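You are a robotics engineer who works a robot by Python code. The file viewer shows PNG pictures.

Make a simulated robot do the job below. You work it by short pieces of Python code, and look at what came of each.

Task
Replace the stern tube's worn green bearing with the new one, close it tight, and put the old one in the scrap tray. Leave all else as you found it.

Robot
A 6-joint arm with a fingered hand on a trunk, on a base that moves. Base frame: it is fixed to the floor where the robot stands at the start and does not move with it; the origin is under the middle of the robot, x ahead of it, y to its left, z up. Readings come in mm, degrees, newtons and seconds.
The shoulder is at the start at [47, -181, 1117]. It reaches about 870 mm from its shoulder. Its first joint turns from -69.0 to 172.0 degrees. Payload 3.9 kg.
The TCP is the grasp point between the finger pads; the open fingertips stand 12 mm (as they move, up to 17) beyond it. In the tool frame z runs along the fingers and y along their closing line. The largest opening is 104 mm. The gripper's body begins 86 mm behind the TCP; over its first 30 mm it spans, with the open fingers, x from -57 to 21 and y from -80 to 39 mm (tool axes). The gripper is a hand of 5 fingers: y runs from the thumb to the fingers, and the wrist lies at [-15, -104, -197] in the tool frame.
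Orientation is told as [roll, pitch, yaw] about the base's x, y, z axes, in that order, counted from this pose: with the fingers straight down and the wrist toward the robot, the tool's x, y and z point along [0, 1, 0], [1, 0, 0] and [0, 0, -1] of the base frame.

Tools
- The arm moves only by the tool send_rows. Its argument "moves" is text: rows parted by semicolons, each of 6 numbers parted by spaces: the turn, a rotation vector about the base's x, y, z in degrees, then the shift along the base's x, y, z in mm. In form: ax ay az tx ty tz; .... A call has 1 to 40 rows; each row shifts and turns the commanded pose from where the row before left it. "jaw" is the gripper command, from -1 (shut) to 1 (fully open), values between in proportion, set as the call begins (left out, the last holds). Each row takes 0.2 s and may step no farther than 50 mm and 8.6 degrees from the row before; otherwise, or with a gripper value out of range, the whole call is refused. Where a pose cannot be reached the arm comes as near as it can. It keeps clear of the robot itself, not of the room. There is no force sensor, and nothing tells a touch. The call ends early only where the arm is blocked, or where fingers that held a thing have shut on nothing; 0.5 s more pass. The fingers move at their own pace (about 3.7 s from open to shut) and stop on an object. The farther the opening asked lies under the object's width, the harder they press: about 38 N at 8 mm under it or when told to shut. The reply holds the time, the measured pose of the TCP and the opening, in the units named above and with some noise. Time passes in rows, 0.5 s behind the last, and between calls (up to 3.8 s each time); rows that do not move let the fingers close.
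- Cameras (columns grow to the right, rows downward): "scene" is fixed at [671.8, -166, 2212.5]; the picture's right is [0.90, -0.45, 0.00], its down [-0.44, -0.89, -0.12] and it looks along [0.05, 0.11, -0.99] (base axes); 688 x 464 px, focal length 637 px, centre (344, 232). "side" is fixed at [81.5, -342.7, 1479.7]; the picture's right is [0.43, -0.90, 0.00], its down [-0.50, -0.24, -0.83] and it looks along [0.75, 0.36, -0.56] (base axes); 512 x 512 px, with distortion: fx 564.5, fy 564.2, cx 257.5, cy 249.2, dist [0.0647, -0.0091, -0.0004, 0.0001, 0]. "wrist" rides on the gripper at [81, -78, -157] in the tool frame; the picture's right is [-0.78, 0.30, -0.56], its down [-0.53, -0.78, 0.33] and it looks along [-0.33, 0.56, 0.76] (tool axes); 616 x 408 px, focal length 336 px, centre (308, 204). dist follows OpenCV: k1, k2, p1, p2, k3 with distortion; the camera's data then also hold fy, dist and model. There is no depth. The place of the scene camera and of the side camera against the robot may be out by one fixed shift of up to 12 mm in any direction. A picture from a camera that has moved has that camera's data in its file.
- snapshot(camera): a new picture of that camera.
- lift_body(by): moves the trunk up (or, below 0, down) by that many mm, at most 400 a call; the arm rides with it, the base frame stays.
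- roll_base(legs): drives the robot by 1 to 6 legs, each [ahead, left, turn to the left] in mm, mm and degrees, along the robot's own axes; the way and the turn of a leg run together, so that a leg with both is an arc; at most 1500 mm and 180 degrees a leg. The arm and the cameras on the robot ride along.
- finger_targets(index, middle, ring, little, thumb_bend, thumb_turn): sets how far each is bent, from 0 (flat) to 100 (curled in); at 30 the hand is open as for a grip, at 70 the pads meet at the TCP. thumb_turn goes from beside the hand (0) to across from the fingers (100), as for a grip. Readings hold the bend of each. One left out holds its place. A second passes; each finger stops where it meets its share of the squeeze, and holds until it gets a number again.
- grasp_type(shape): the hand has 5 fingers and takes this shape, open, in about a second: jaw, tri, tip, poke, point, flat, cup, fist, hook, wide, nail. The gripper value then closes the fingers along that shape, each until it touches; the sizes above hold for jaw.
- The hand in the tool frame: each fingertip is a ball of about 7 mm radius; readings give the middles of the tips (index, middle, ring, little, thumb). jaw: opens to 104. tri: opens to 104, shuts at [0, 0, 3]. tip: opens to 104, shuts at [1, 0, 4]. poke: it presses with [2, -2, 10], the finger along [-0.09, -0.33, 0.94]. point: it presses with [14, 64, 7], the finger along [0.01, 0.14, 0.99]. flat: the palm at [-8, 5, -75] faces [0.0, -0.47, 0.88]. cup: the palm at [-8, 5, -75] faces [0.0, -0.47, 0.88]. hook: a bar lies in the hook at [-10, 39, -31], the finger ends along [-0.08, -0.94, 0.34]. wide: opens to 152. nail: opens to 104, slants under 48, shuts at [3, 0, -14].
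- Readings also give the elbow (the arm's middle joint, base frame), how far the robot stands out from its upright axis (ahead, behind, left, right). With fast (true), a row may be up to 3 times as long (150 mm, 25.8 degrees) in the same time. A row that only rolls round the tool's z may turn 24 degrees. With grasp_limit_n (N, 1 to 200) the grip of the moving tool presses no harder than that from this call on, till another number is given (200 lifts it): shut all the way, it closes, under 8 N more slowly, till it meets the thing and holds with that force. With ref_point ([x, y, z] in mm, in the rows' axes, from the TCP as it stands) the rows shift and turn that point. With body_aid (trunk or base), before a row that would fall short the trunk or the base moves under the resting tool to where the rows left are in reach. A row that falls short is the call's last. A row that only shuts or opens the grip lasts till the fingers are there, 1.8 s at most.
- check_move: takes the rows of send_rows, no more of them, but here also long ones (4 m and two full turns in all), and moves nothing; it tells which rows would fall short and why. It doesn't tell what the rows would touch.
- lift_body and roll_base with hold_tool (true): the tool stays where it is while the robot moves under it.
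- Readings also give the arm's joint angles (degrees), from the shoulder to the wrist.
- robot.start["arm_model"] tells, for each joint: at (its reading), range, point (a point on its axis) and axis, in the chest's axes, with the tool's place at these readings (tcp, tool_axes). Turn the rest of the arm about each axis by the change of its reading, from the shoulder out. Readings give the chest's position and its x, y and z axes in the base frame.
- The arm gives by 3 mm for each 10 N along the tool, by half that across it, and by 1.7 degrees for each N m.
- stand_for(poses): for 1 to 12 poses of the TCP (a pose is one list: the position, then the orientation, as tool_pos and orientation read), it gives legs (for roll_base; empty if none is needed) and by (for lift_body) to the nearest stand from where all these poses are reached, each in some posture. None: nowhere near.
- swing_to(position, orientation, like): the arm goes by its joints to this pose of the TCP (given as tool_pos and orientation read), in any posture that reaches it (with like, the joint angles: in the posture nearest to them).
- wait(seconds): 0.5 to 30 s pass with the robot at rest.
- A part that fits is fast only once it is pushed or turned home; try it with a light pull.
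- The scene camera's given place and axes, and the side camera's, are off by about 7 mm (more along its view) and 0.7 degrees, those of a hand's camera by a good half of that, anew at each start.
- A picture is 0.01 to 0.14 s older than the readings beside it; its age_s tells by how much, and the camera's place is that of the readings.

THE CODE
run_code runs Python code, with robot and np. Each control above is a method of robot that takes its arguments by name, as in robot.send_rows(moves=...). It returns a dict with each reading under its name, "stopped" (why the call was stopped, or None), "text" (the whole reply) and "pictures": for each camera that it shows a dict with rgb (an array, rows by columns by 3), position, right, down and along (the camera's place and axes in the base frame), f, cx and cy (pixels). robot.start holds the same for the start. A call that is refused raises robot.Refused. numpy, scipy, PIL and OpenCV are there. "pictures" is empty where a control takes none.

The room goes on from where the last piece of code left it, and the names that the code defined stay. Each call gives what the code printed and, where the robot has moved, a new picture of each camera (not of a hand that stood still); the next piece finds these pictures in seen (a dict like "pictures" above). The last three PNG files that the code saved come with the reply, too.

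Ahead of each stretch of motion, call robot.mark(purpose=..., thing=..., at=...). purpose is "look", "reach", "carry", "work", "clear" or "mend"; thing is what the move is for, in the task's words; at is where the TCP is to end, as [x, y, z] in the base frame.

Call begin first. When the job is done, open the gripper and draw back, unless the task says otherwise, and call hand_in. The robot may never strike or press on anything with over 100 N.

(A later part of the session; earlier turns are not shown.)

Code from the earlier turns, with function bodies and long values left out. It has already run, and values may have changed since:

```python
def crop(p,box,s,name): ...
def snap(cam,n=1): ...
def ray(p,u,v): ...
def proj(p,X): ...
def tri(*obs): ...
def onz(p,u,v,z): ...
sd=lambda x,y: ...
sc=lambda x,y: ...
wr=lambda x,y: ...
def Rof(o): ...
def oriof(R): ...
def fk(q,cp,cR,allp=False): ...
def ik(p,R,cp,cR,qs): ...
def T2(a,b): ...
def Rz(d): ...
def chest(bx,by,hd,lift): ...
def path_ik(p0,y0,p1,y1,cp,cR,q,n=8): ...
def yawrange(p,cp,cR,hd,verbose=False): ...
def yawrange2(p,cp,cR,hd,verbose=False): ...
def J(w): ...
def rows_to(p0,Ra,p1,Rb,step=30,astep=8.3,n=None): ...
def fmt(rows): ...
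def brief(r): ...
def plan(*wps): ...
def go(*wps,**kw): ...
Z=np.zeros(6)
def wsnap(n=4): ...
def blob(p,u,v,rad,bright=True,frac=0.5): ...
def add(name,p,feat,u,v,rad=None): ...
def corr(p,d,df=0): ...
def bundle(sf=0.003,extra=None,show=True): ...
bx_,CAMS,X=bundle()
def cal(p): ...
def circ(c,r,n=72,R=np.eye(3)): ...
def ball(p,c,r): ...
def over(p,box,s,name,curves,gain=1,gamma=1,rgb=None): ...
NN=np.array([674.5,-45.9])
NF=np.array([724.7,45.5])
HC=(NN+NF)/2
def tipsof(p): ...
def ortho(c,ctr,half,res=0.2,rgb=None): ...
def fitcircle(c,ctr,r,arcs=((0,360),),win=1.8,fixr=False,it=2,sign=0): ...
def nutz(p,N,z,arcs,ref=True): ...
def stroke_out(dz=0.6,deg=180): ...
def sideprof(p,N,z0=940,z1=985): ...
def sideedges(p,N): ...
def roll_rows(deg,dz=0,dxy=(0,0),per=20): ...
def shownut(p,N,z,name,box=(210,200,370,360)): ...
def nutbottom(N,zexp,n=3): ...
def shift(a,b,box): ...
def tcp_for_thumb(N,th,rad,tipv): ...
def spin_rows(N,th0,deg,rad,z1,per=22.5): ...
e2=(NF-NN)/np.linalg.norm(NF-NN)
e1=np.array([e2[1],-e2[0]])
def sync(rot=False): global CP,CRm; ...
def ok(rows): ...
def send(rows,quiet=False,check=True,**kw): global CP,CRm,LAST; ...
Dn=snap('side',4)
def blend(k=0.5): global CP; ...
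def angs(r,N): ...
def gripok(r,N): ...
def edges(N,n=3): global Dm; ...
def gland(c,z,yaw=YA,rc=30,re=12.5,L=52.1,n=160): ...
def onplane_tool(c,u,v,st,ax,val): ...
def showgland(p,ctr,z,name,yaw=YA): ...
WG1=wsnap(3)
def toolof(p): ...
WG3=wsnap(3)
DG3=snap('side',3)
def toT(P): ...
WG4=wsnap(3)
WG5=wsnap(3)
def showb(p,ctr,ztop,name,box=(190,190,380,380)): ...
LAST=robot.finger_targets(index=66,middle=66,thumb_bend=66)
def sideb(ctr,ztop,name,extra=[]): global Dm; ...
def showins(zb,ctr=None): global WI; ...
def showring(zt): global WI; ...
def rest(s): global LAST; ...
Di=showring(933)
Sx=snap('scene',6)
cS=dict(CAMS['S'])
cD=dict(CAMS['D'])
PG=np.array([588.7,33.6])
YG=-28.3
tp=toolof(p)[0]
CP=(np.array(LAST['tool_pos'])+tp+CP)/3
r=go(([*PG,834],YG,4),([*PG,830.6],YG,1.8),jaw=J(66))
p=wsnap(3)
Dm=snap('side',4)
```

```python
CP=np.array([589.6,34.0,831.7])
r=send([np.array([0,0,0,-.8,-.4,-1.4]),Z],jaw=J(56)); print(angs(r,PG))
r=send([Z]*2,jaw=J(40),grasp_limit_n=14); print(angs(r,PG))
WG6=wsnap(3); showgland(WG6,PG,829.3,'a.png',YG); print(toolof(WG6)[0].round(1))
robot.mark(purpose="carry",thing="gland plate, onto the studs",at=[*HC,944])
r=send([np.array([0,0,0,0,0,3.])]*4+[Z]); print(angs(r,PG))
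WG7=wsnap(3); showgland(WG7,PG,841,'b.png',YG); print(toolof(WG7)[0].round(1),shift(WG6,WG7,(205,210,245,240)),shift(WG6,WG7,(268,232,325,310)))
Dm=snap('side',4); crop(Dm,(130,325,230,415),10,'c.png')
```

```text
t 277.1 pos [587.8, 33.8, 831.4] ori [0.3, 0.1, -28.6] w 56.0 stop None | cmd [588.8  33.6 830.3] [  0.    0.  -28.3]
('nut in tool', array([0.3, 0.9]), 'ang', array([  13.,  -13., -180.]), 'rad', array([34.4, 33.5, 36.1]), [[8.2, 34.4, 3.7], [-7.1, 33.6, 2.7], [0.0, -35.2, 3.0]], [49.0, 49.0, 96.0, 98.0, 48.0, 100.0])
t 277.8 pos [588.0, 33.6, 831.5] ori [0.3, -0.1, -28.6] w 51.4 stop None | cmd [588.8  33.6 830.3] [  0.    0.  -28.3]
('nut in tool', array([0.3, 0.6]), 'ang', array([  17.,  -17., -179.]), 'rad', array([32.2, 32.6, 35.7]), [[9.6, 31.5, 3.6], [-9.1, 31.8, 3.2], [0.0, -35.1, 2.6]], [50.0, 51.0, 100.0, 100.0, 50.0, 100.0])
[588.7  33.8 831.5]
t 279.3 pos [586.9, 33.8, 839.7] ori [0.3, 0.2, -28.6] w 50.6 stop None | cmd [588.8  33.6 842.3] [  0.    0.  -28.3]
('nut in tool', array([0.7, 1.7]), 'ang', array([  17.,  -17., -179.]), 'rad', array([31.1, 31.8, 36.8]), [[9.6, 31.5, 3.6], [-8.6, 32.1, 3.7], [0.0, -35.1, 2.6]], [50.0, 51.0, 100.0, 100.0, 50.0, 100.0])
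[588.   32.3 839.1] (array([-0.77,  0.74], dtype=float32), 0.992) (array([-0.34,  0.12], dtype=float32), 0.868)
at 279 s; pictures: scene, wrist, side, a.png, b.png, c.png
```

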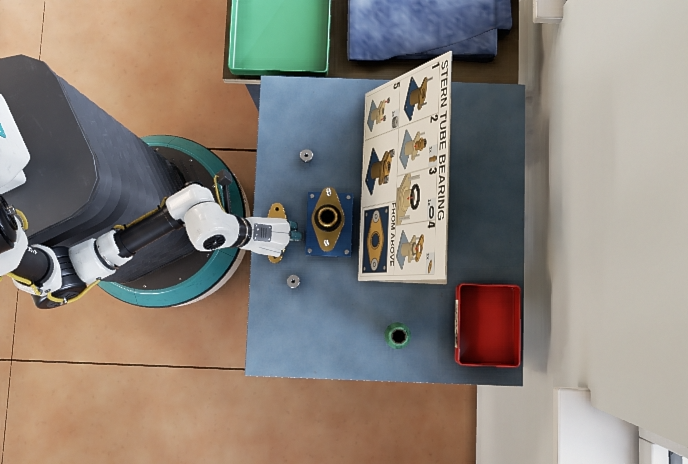

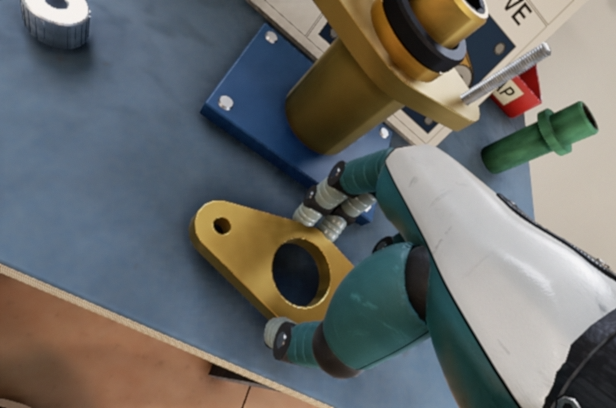

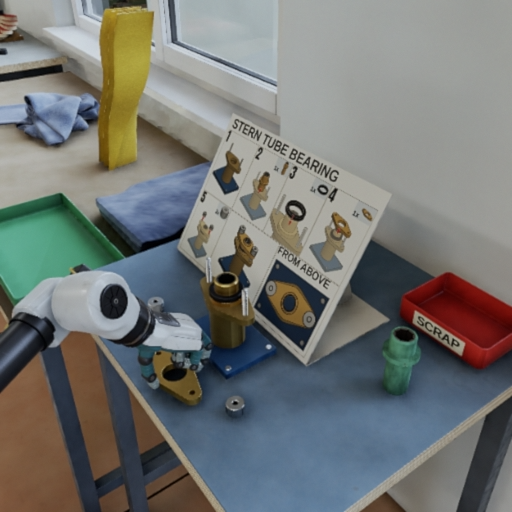

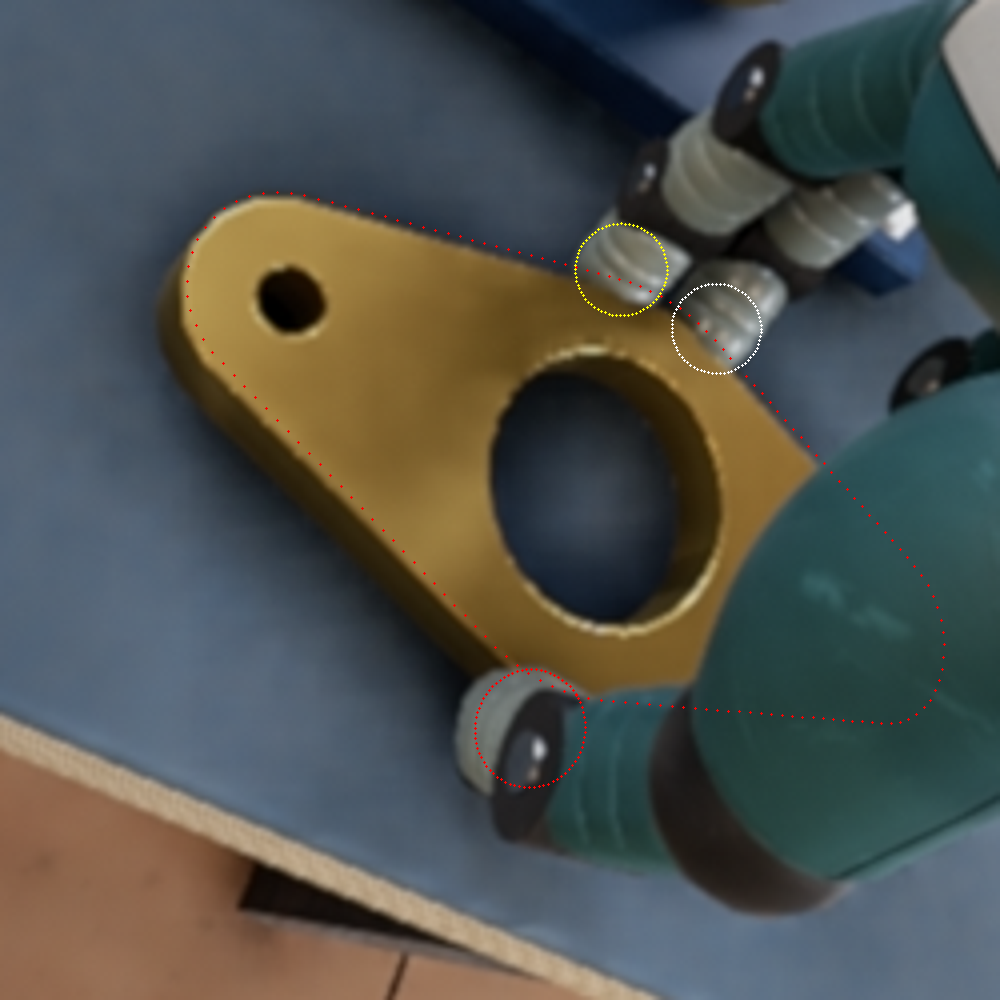

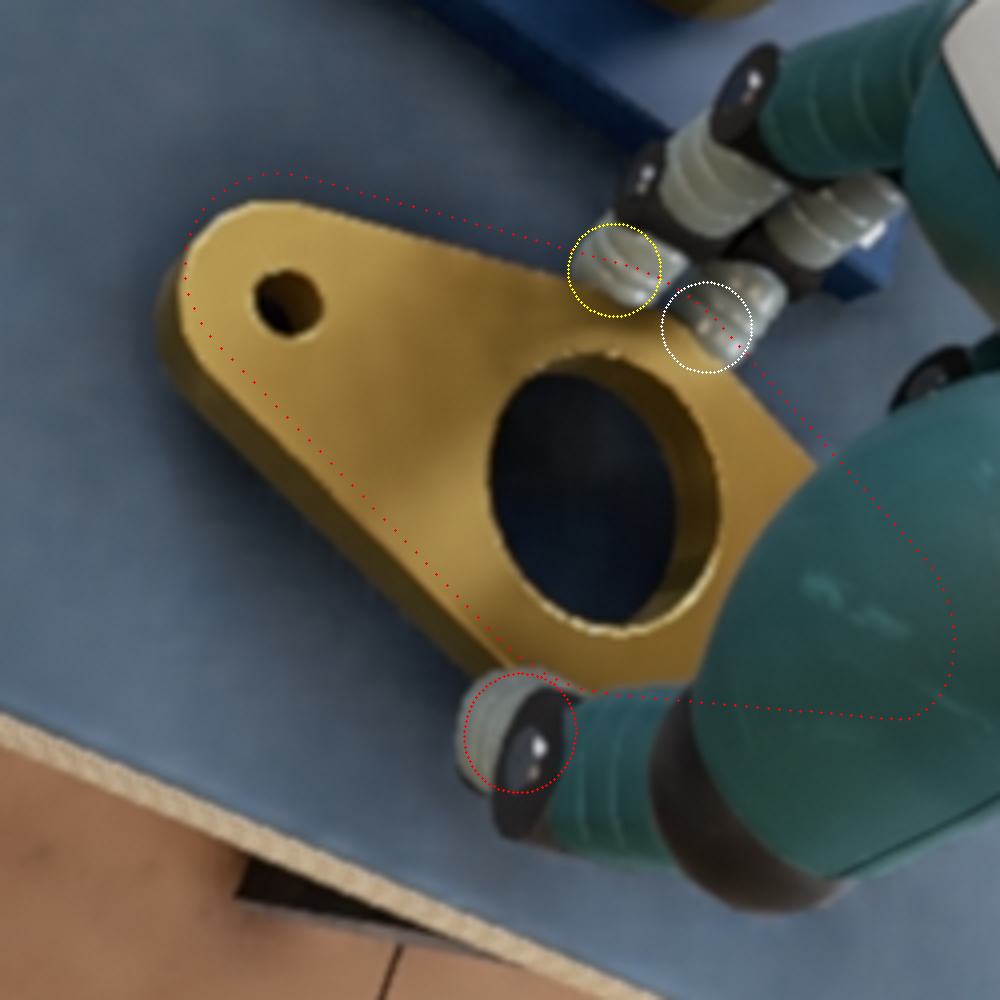

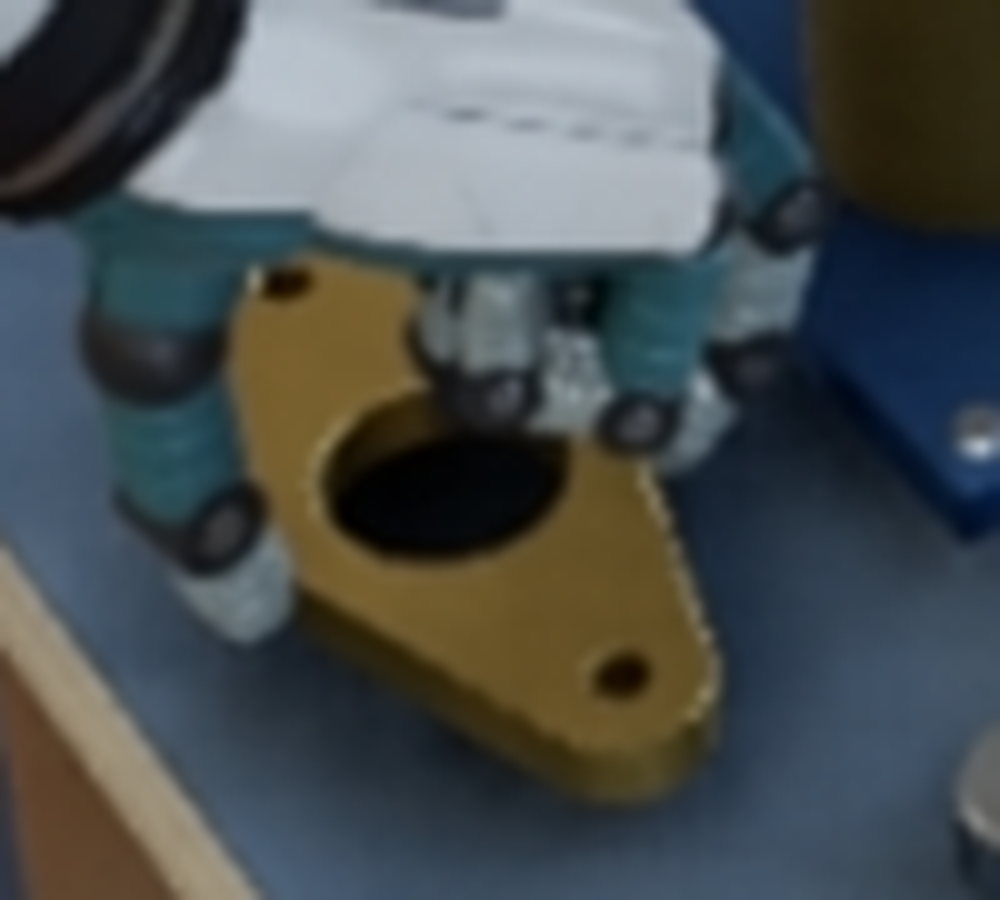

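```python
r=send([np.array([0,0,0,0,0,2.5])]*6); print(angs(r,PG))
WG8=wsnap(3); print(shift(WG7,WG8,(205,210,245,240)))
def inhand(p):
    tp,R=toolof(p); c=cal(p); q=dict(c); q['position']=R.T@(c['position']-tp)
    for k in ('right','down','along'): q[k]=R.T@c[k]
    return q
for p in (WG1,WG3,WG4,WG6,WG7,WG8):
    q=inhand(p); z=-1.2 if any(p is w for w in (WG1,WG3,WG4)) else 2.4
    a=fitcircle(q,[0,0,z],19.3,win=2,it=3); b=fitcircle(q,[52,0,z],4.3,win=2,it=3); print(a[0].round(2),round(a[1],2),b[0].round(2),round(b[1],2))
```

```text
t 280.7 pos [588.2, 34.2, 855.4] ori [0.3, 0.2, -28.6] w 50.6 stop None | cmd [588.8  33.6 857.3] [  0.    0.  -28.3]
('nut in tool', array([-0.3,  0.7]), 'ang', array([ 18., -15., 180.]), 'rad', array([32.3, 32.5, 35.8]), [[9.6, 31.5, 3.6], [-8.6, 32.1, 3.7], [0.0, -35.1, 2.6]], [50.0, 51.0, 100.0, 100.0, 50.0, 100.0])
(array([ 0.04, -0.12], dtype=float32), 0.985)
[-3.11 -0.09 -1.2 ] 20.23 [49.38 -0.25 -1.2 ] 4.48
[-2.5  -0.78 -1.2 ] 19.21 [49.63 -0.8  -1.2 ] 4.4
[-2.43 -0.78 -1.2 ] 19.24 [49.62 -0.81 -1.2 ] 4.42
[-0.42 -1.29  2.4 ] 19.15 [51.55 -1.55  2.4 ] 4.38
[-0.29 -1.41  2.4 ] 19.17 [51.68 -2.07  2.4 ] 4.41
[-0.29 -1.4   2.4 ] 19.22 [51.71 -2.1   2.4 ] 4.48
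at 281 s; pictures: scene, wrist, side
```

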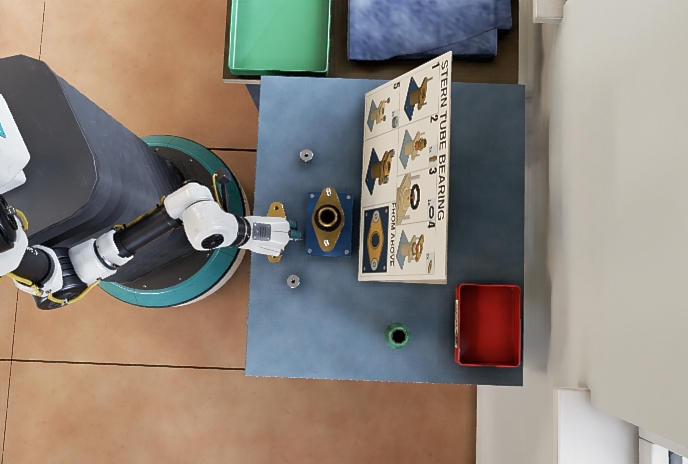

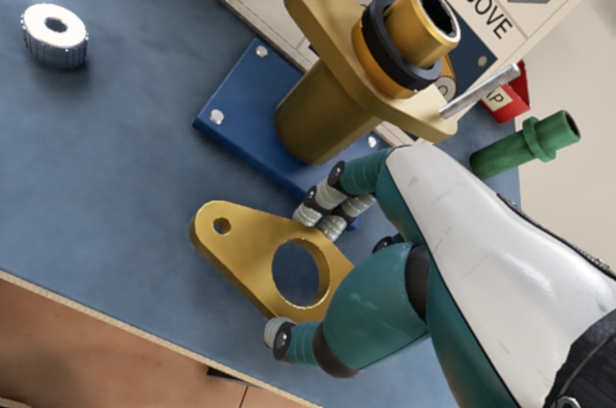

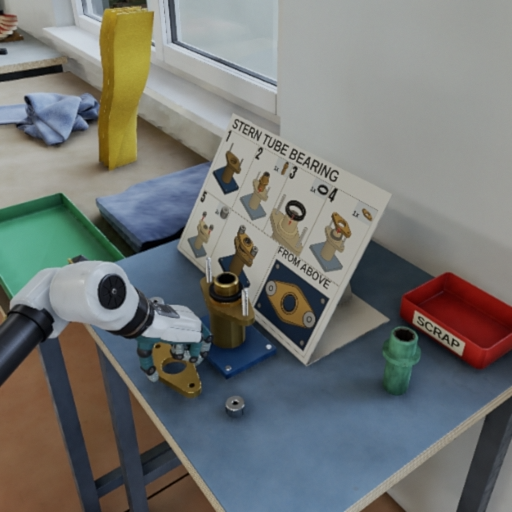

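```python
GT=HC+0.3*e2+1.4*e1
CP=np.array([588.3,33.8,855.6])
r=go(([*PG,870],YG,8),([*PG,955],YG,22),([*T2(-92,-18),987],-28.8,20),([*(GT-8*e1),987],-29.4,22),([*GT,984],-29.4,5),([*GT,977.5],-29.4,2.2)); rest(0.5)
def showfit(zt):
    global WI,Di
    WI=wsnap(4); c=cal(WI); tp=toolof(WI)[0]
    Di=snap('side',6); cD=dict(CAMS['D']); cD['rgb']=Di['rgb']
    vl=lambda N:np.array([[*N,z] for z in np.arange(915,zt+1,3)])
    cs=[circ([*HC,zt],19.25),circ([*NF,zt],4.4),circ([*NN,zt],4.4),vl(NF),vl(NN),circ([*NF,915],4)]+[circ(X[k],4) for k in ('s1','s2','s4')]
    over(c,(160,190,350,330),7,'a.png',cs,gamma=.8); over(cD,(190,235,270,320),12,'c.png',cs[:5],gamma=.8)
    print('tool',tp.round(1),LAST['tool_pos'],LAST['orientation'])
    print('wrist ctr',(fitcircle(c,[*HC,zt],19.3,win=2.5,it=3)[0][:2]-HC).round(2),'far',(fitcircle(c,[*NF,zt],4.4,win=2.5,it=3)[0][:2]-NF).round(2))
    print('side ctr',(fitcircle(cD,[*HC,zt],19.3,win=2.5,it=3)[0][:2]-HC).round(2),'near',(fitcircle(cD,[*NN,zt],4.2,win=2.5,it=3)[0][:2]-NN).round(2))
showfit(975.1)
c=cal(WG3); cD=dict(CAMS['D']); cD['rgb']=DG3['rgb']
for zt in (974,975,976): print('ref',zt,(fitcircle(c,[*HC,zt],19.3,win=2.5,it=3)[0][:2]-HC).round(2),(fitcircle(cD,[*HC,zt],19.3,win=2.5,it=3)[0][:2]-HC).round(2),(fitcircle(cD,[*NN,zt],4.2,win=2.5,it=3)[0][:2]-NN).round(2))
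```

```text
t 285.2 pos [700.1, -1.1, 978.4] ori [0.0, -0.1, -29.6] w 50.5 stop None | cmd [701.   -0.6 977.5] [  0.    0.  -29.4]
tool [700.1  -1.2 977. ] [700.0, -1.4, 978.1] [-0.1, -0.1, -29.6]
wrist ctr [-1.32 -0.12] far [-1.57 -0.35]
side ctr [-1.01 -1.87] near [ 0.14 -0.57]
ref 974 [-1.2  -2.71] [ 1.09 -0.47] [ 0.52 -0.18]
ref 975 [-1.35 -2.02] [-0.13 -1.15] [-0.67 -0.77]
ref 976 [-1.51 -1.33] [-1.38 -1.83] [-1.84 -1.36]
at 286 s; pictures: scene, wrist, side, a.png, c.png
```

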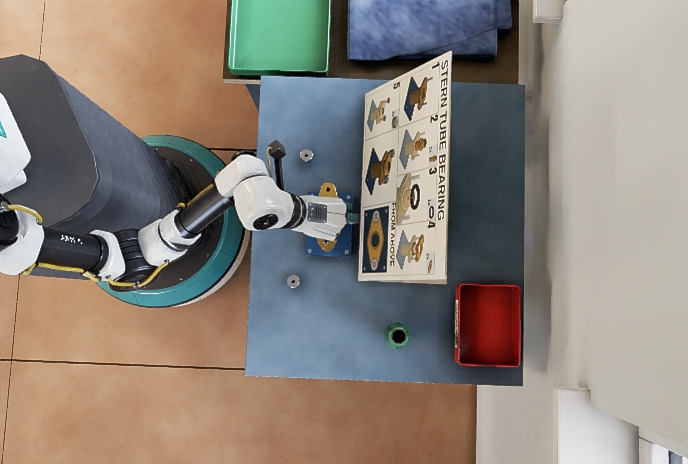

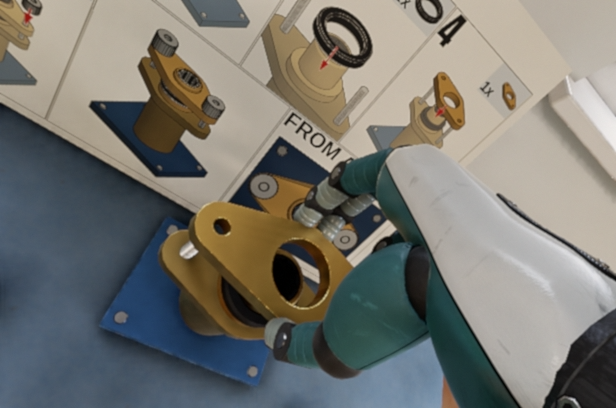

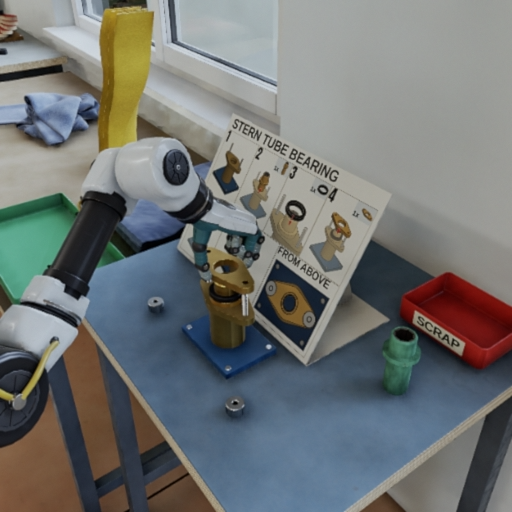

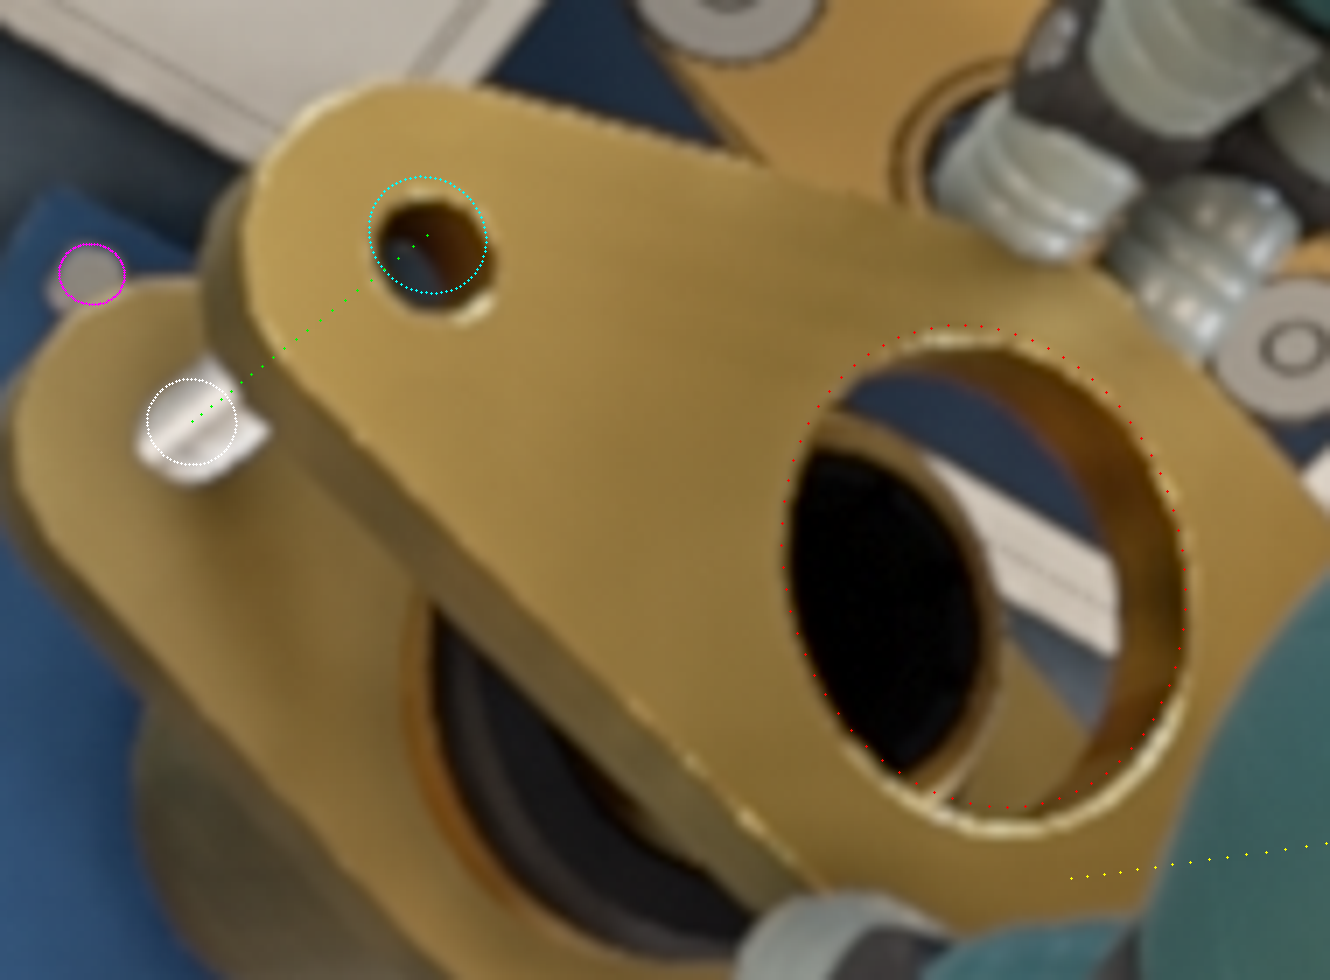

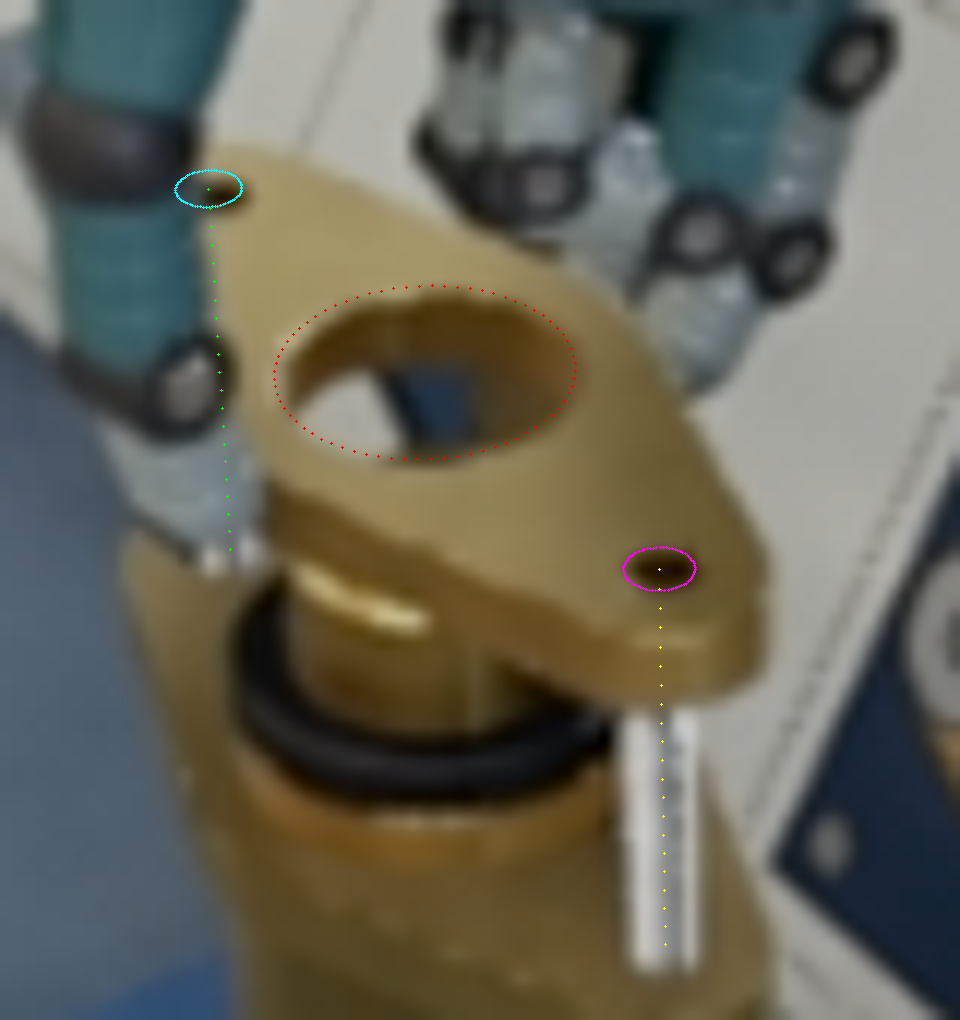

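```python
WIa=WI
CP=np.array([700.1,-1.3,977.5])
r=send([np.array([0,0,0,.2,.25,-1.])]*2+[np.array([0,0,0,0,0,-1.])]*2+[Z])
showfit(971.1); print(shift(WG8,WI,(205,210,245,240)))
```

```text
t 286.8 pos [701.6, -1.3, 973.6] ori [-0.1, -0.1, -29.6] w 50.5 stop None | cmd [700.5  -0.8 973.5] [  0.    0.  -29.4]
tool [701.6  -1.  972. ] [701.6, -1.3, 973.6] [-0.1, -0.1, -29.6]
wrist ctr [0.01 0.76] far [-0.21 -0.12]
side ctr [-0.11 -1.01] near [-0.12 -0.49]
(array([0.46, 0.75], dtype=float32), 0.946)
at 287 s; pictures: scene, wrist, side, a.png, c.png
```

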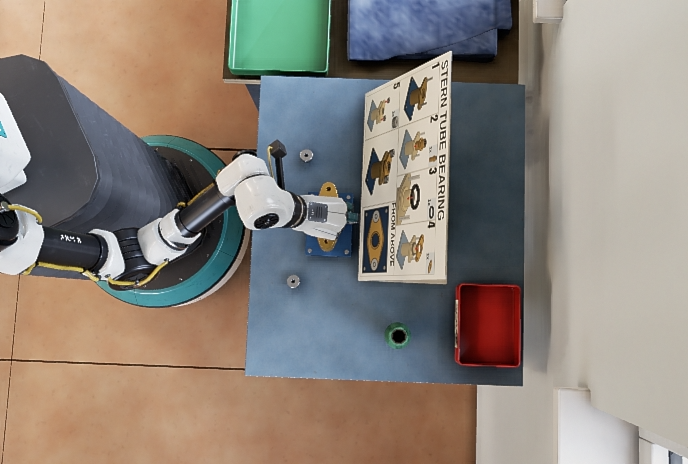

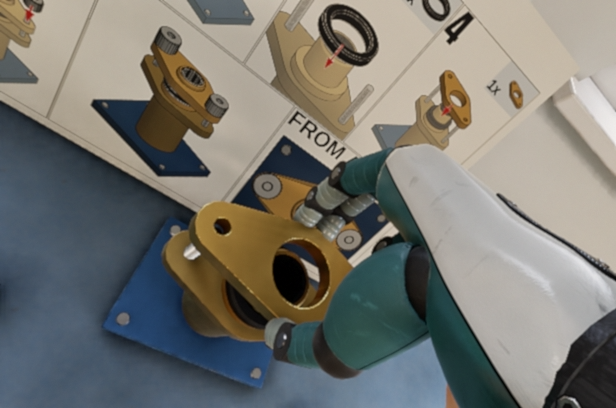

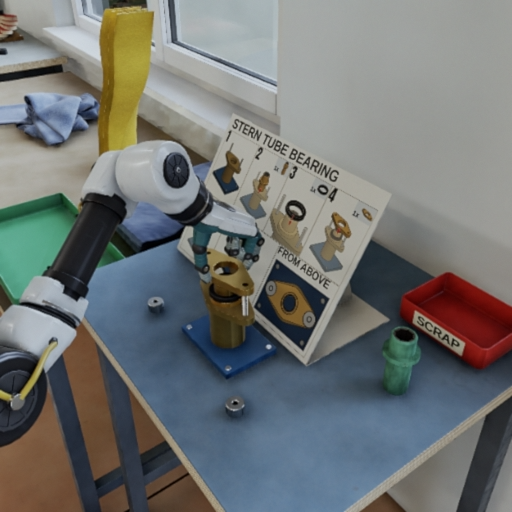

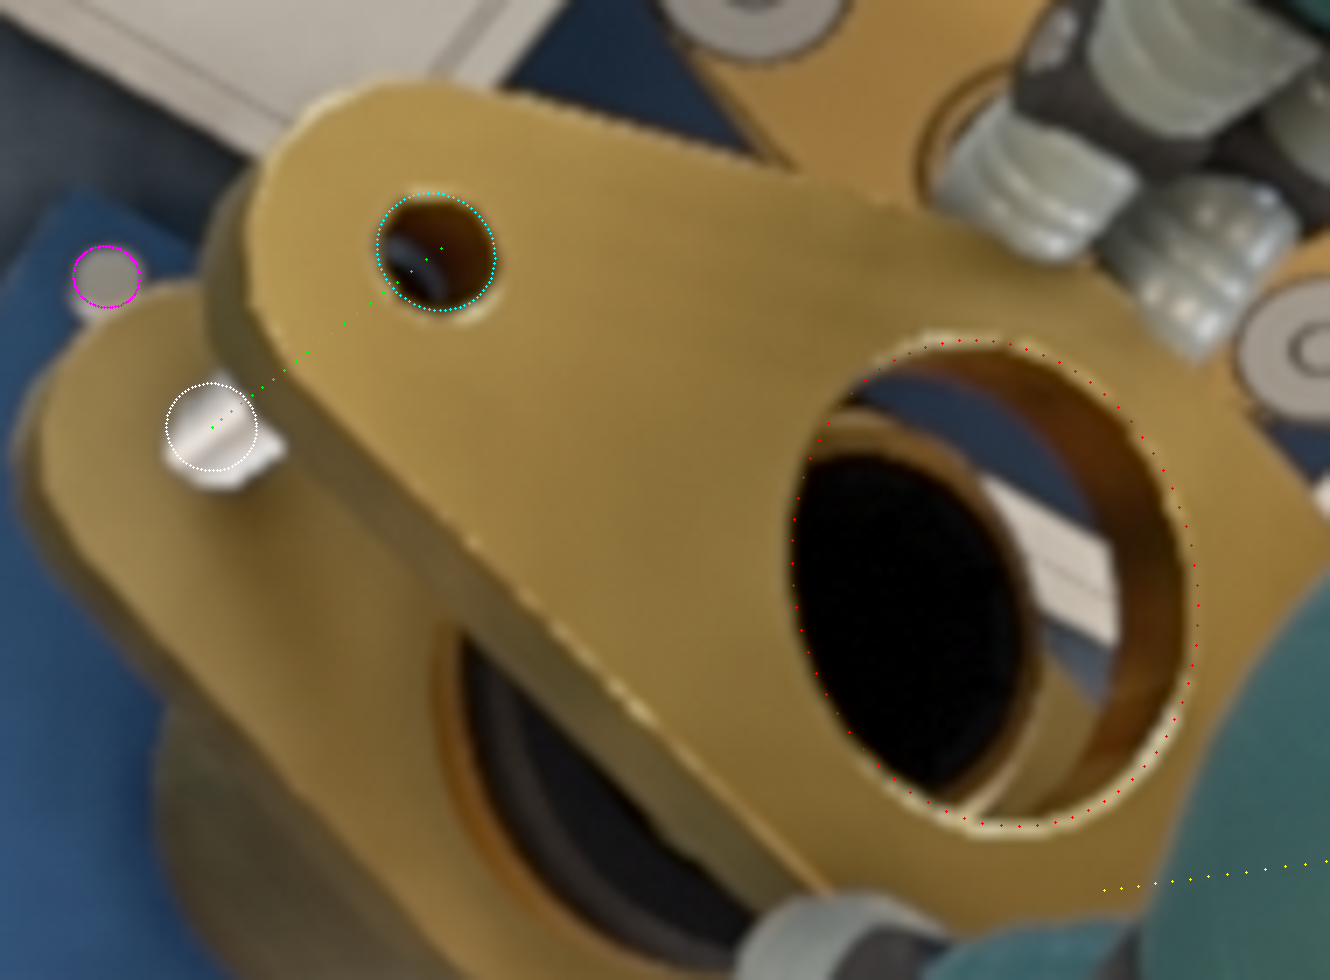

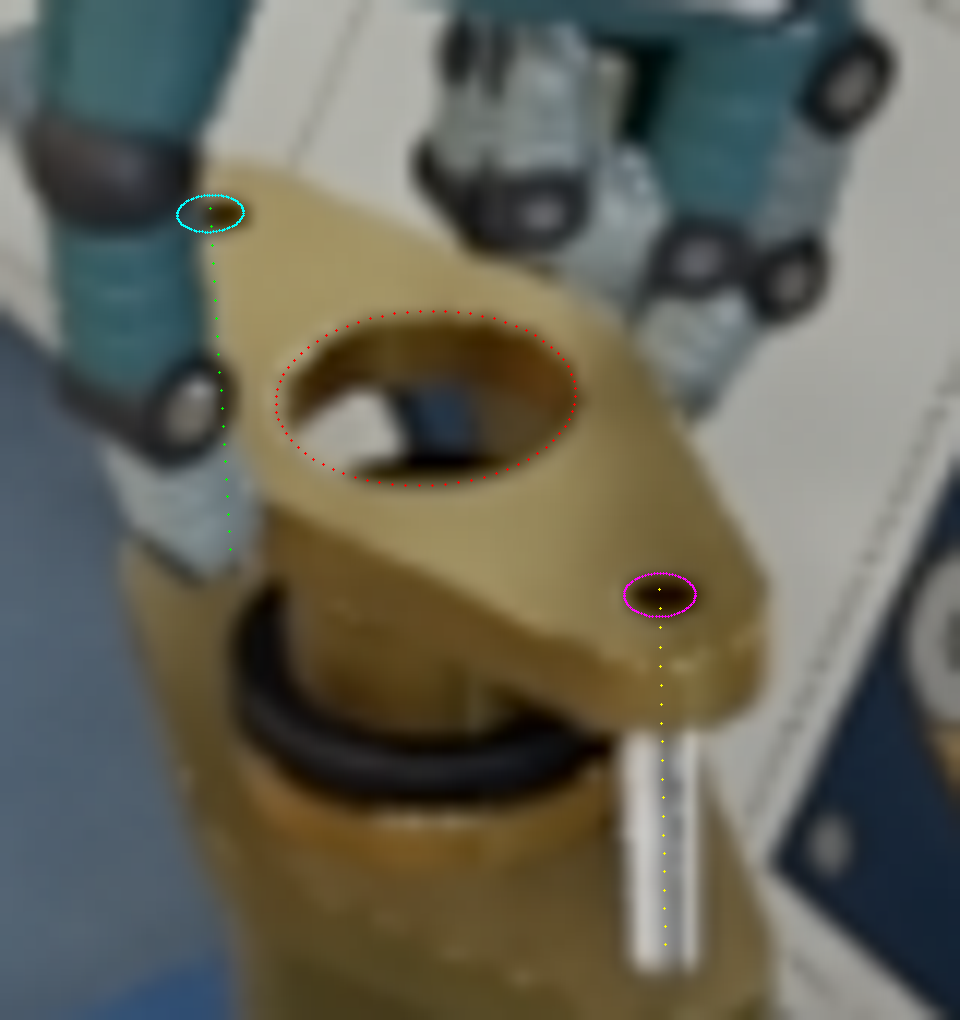

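```python
WIb=WI
r=send([np.array([0,0,0,0,0,-z]) for z in (1,1.2,1.5,2,2.3)]+[Z])
showfit(963.1); print(shift(WIb,WI,(190,198,225,222)))
```

```text
t 288.3 pos [701.4, -0.7, 964.2] ori [-0.1, -0.1, -29.5] w 50.9 stop None | cmd [700.5  -0.8 965.5] [  0.    0.  -29.4]
tool [701.7  -0.7 965.5] [701.4, -0.7, 964.2] [-0.1, -0.1, -29.5]
wrist ctr [0.28 0.22] far [ 0.21 -0.29]
side ctr [ 0.28 -0.43] near [-0.05 -0.62]
(array([ 2.2 , -2.11], dtype=float32), 0.865)
at 288 s; pictures: scene, wrist, side, a.png, c.png
```

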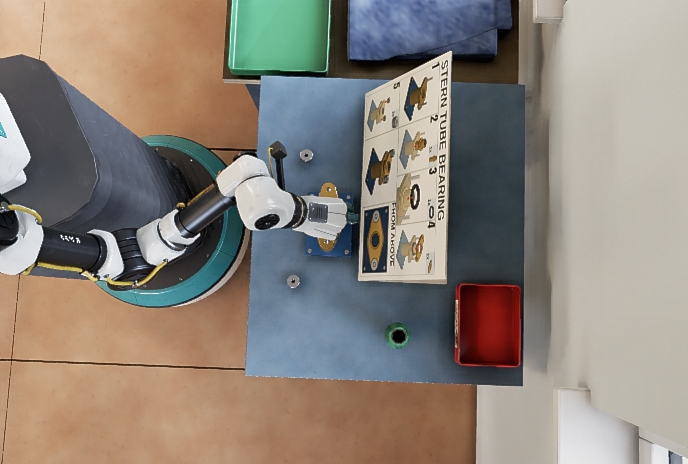

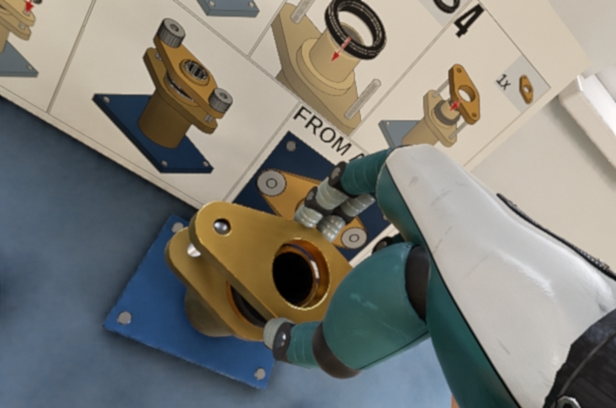

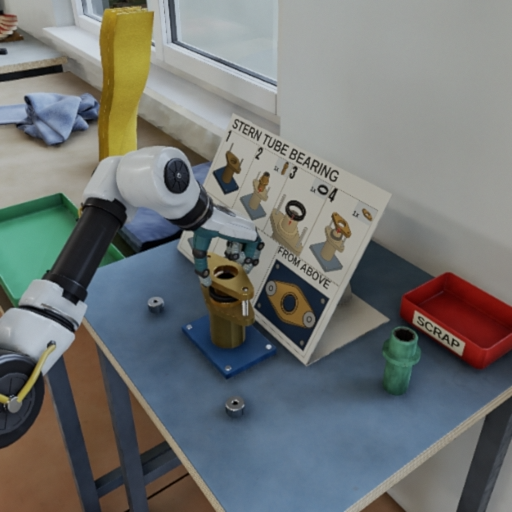

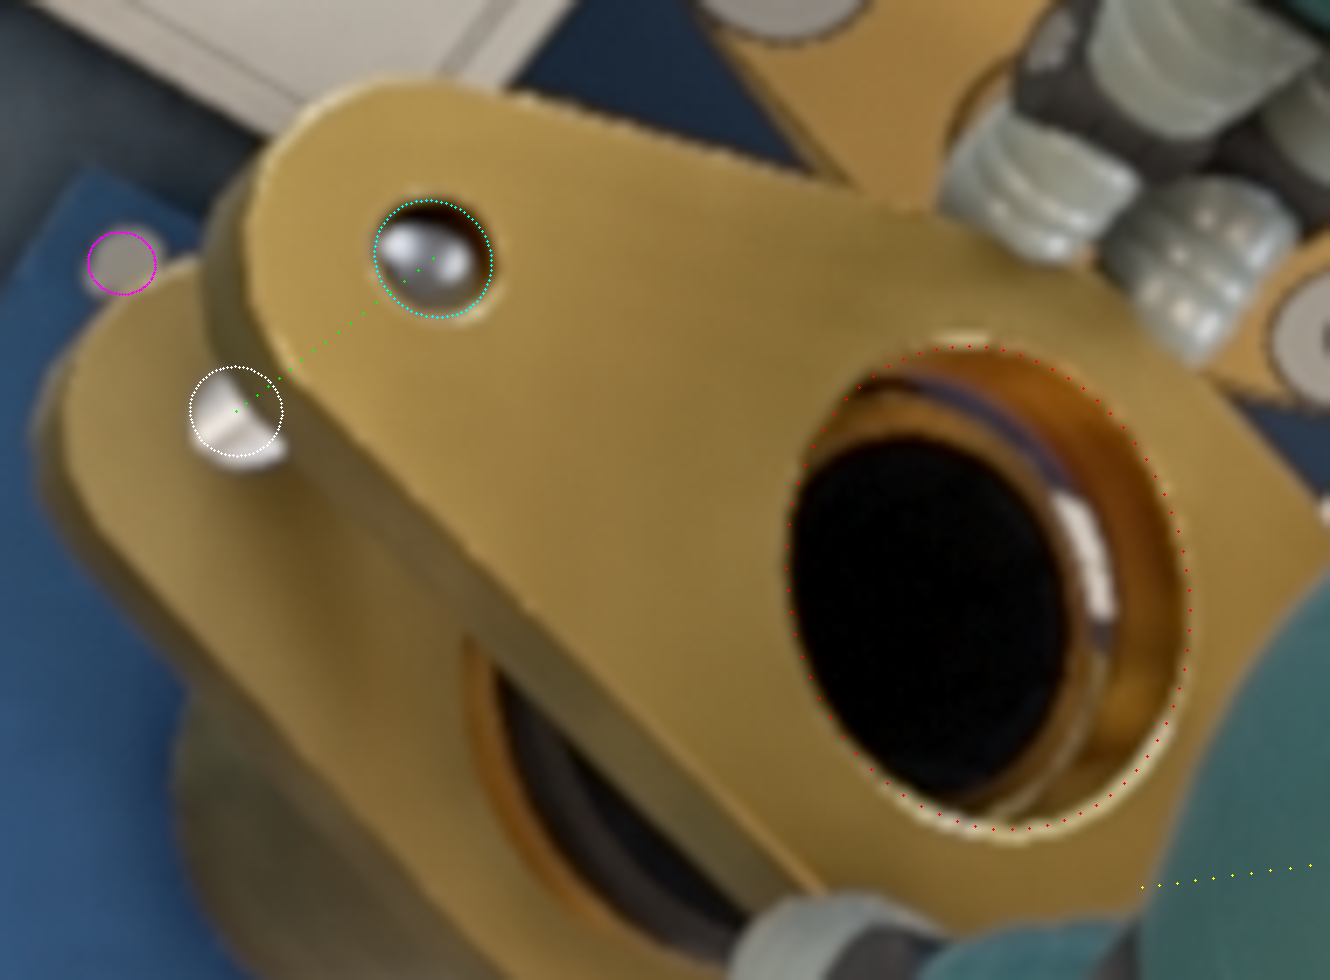

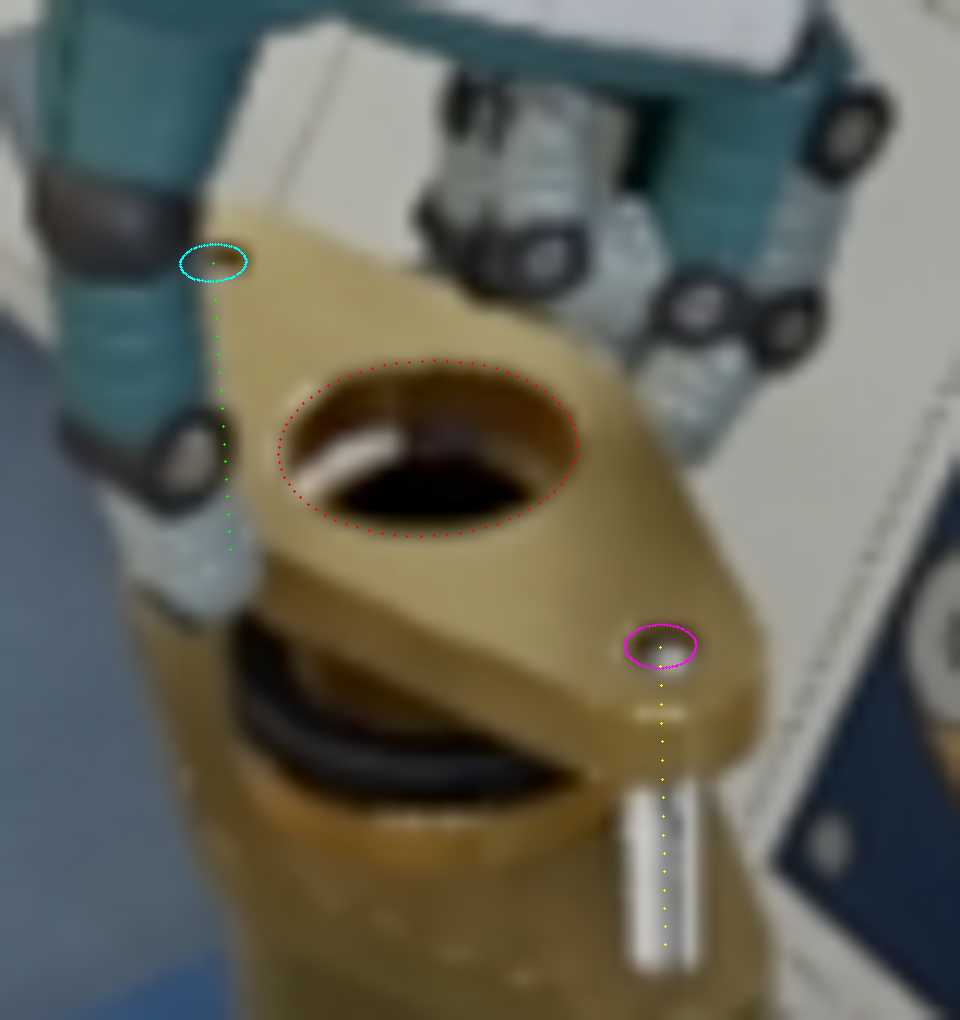

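```python
robot.mark(purpose="work",thing="press the gland plate onto the ring",at=[*GT,944])
r=send([np.array([0,0,0,0,0,-z]) for z in (2,2,2,3,3,3,3,2,1.5,1)]+[Z])
showfit(943.5)
a=np.hstack([Dg0['rgb'][270:325,215:262] for Dg0 in (Dn,Di)]); crop(a,(0,0,94,55),14,'b.png')
print(shift(Dn,Di,(226,294,256,310)))
```

```text
t 290.6 pos [701.6, -0.9, 946.6] ori [-0.1, -0.1, -29.7] w 50.6 stop None | cmd [700.5  -0.8 943. ] [  0.    0.  -29.4]
tool [700.3  -1.1 946.5] [701.6, -0.9, 946.6] [-0.1, -0.1, -29.7]
wrist ctr [-1.37 -2.17] far [-1.25 -1.89]
side ctr [0.6  0.41] near [0.91 0.52]
(array([-0.08,  0.18], dtype=float32), 0.802)
at 291 s; pictures: scene, wrist, side, a.png, c.png, b.png
```

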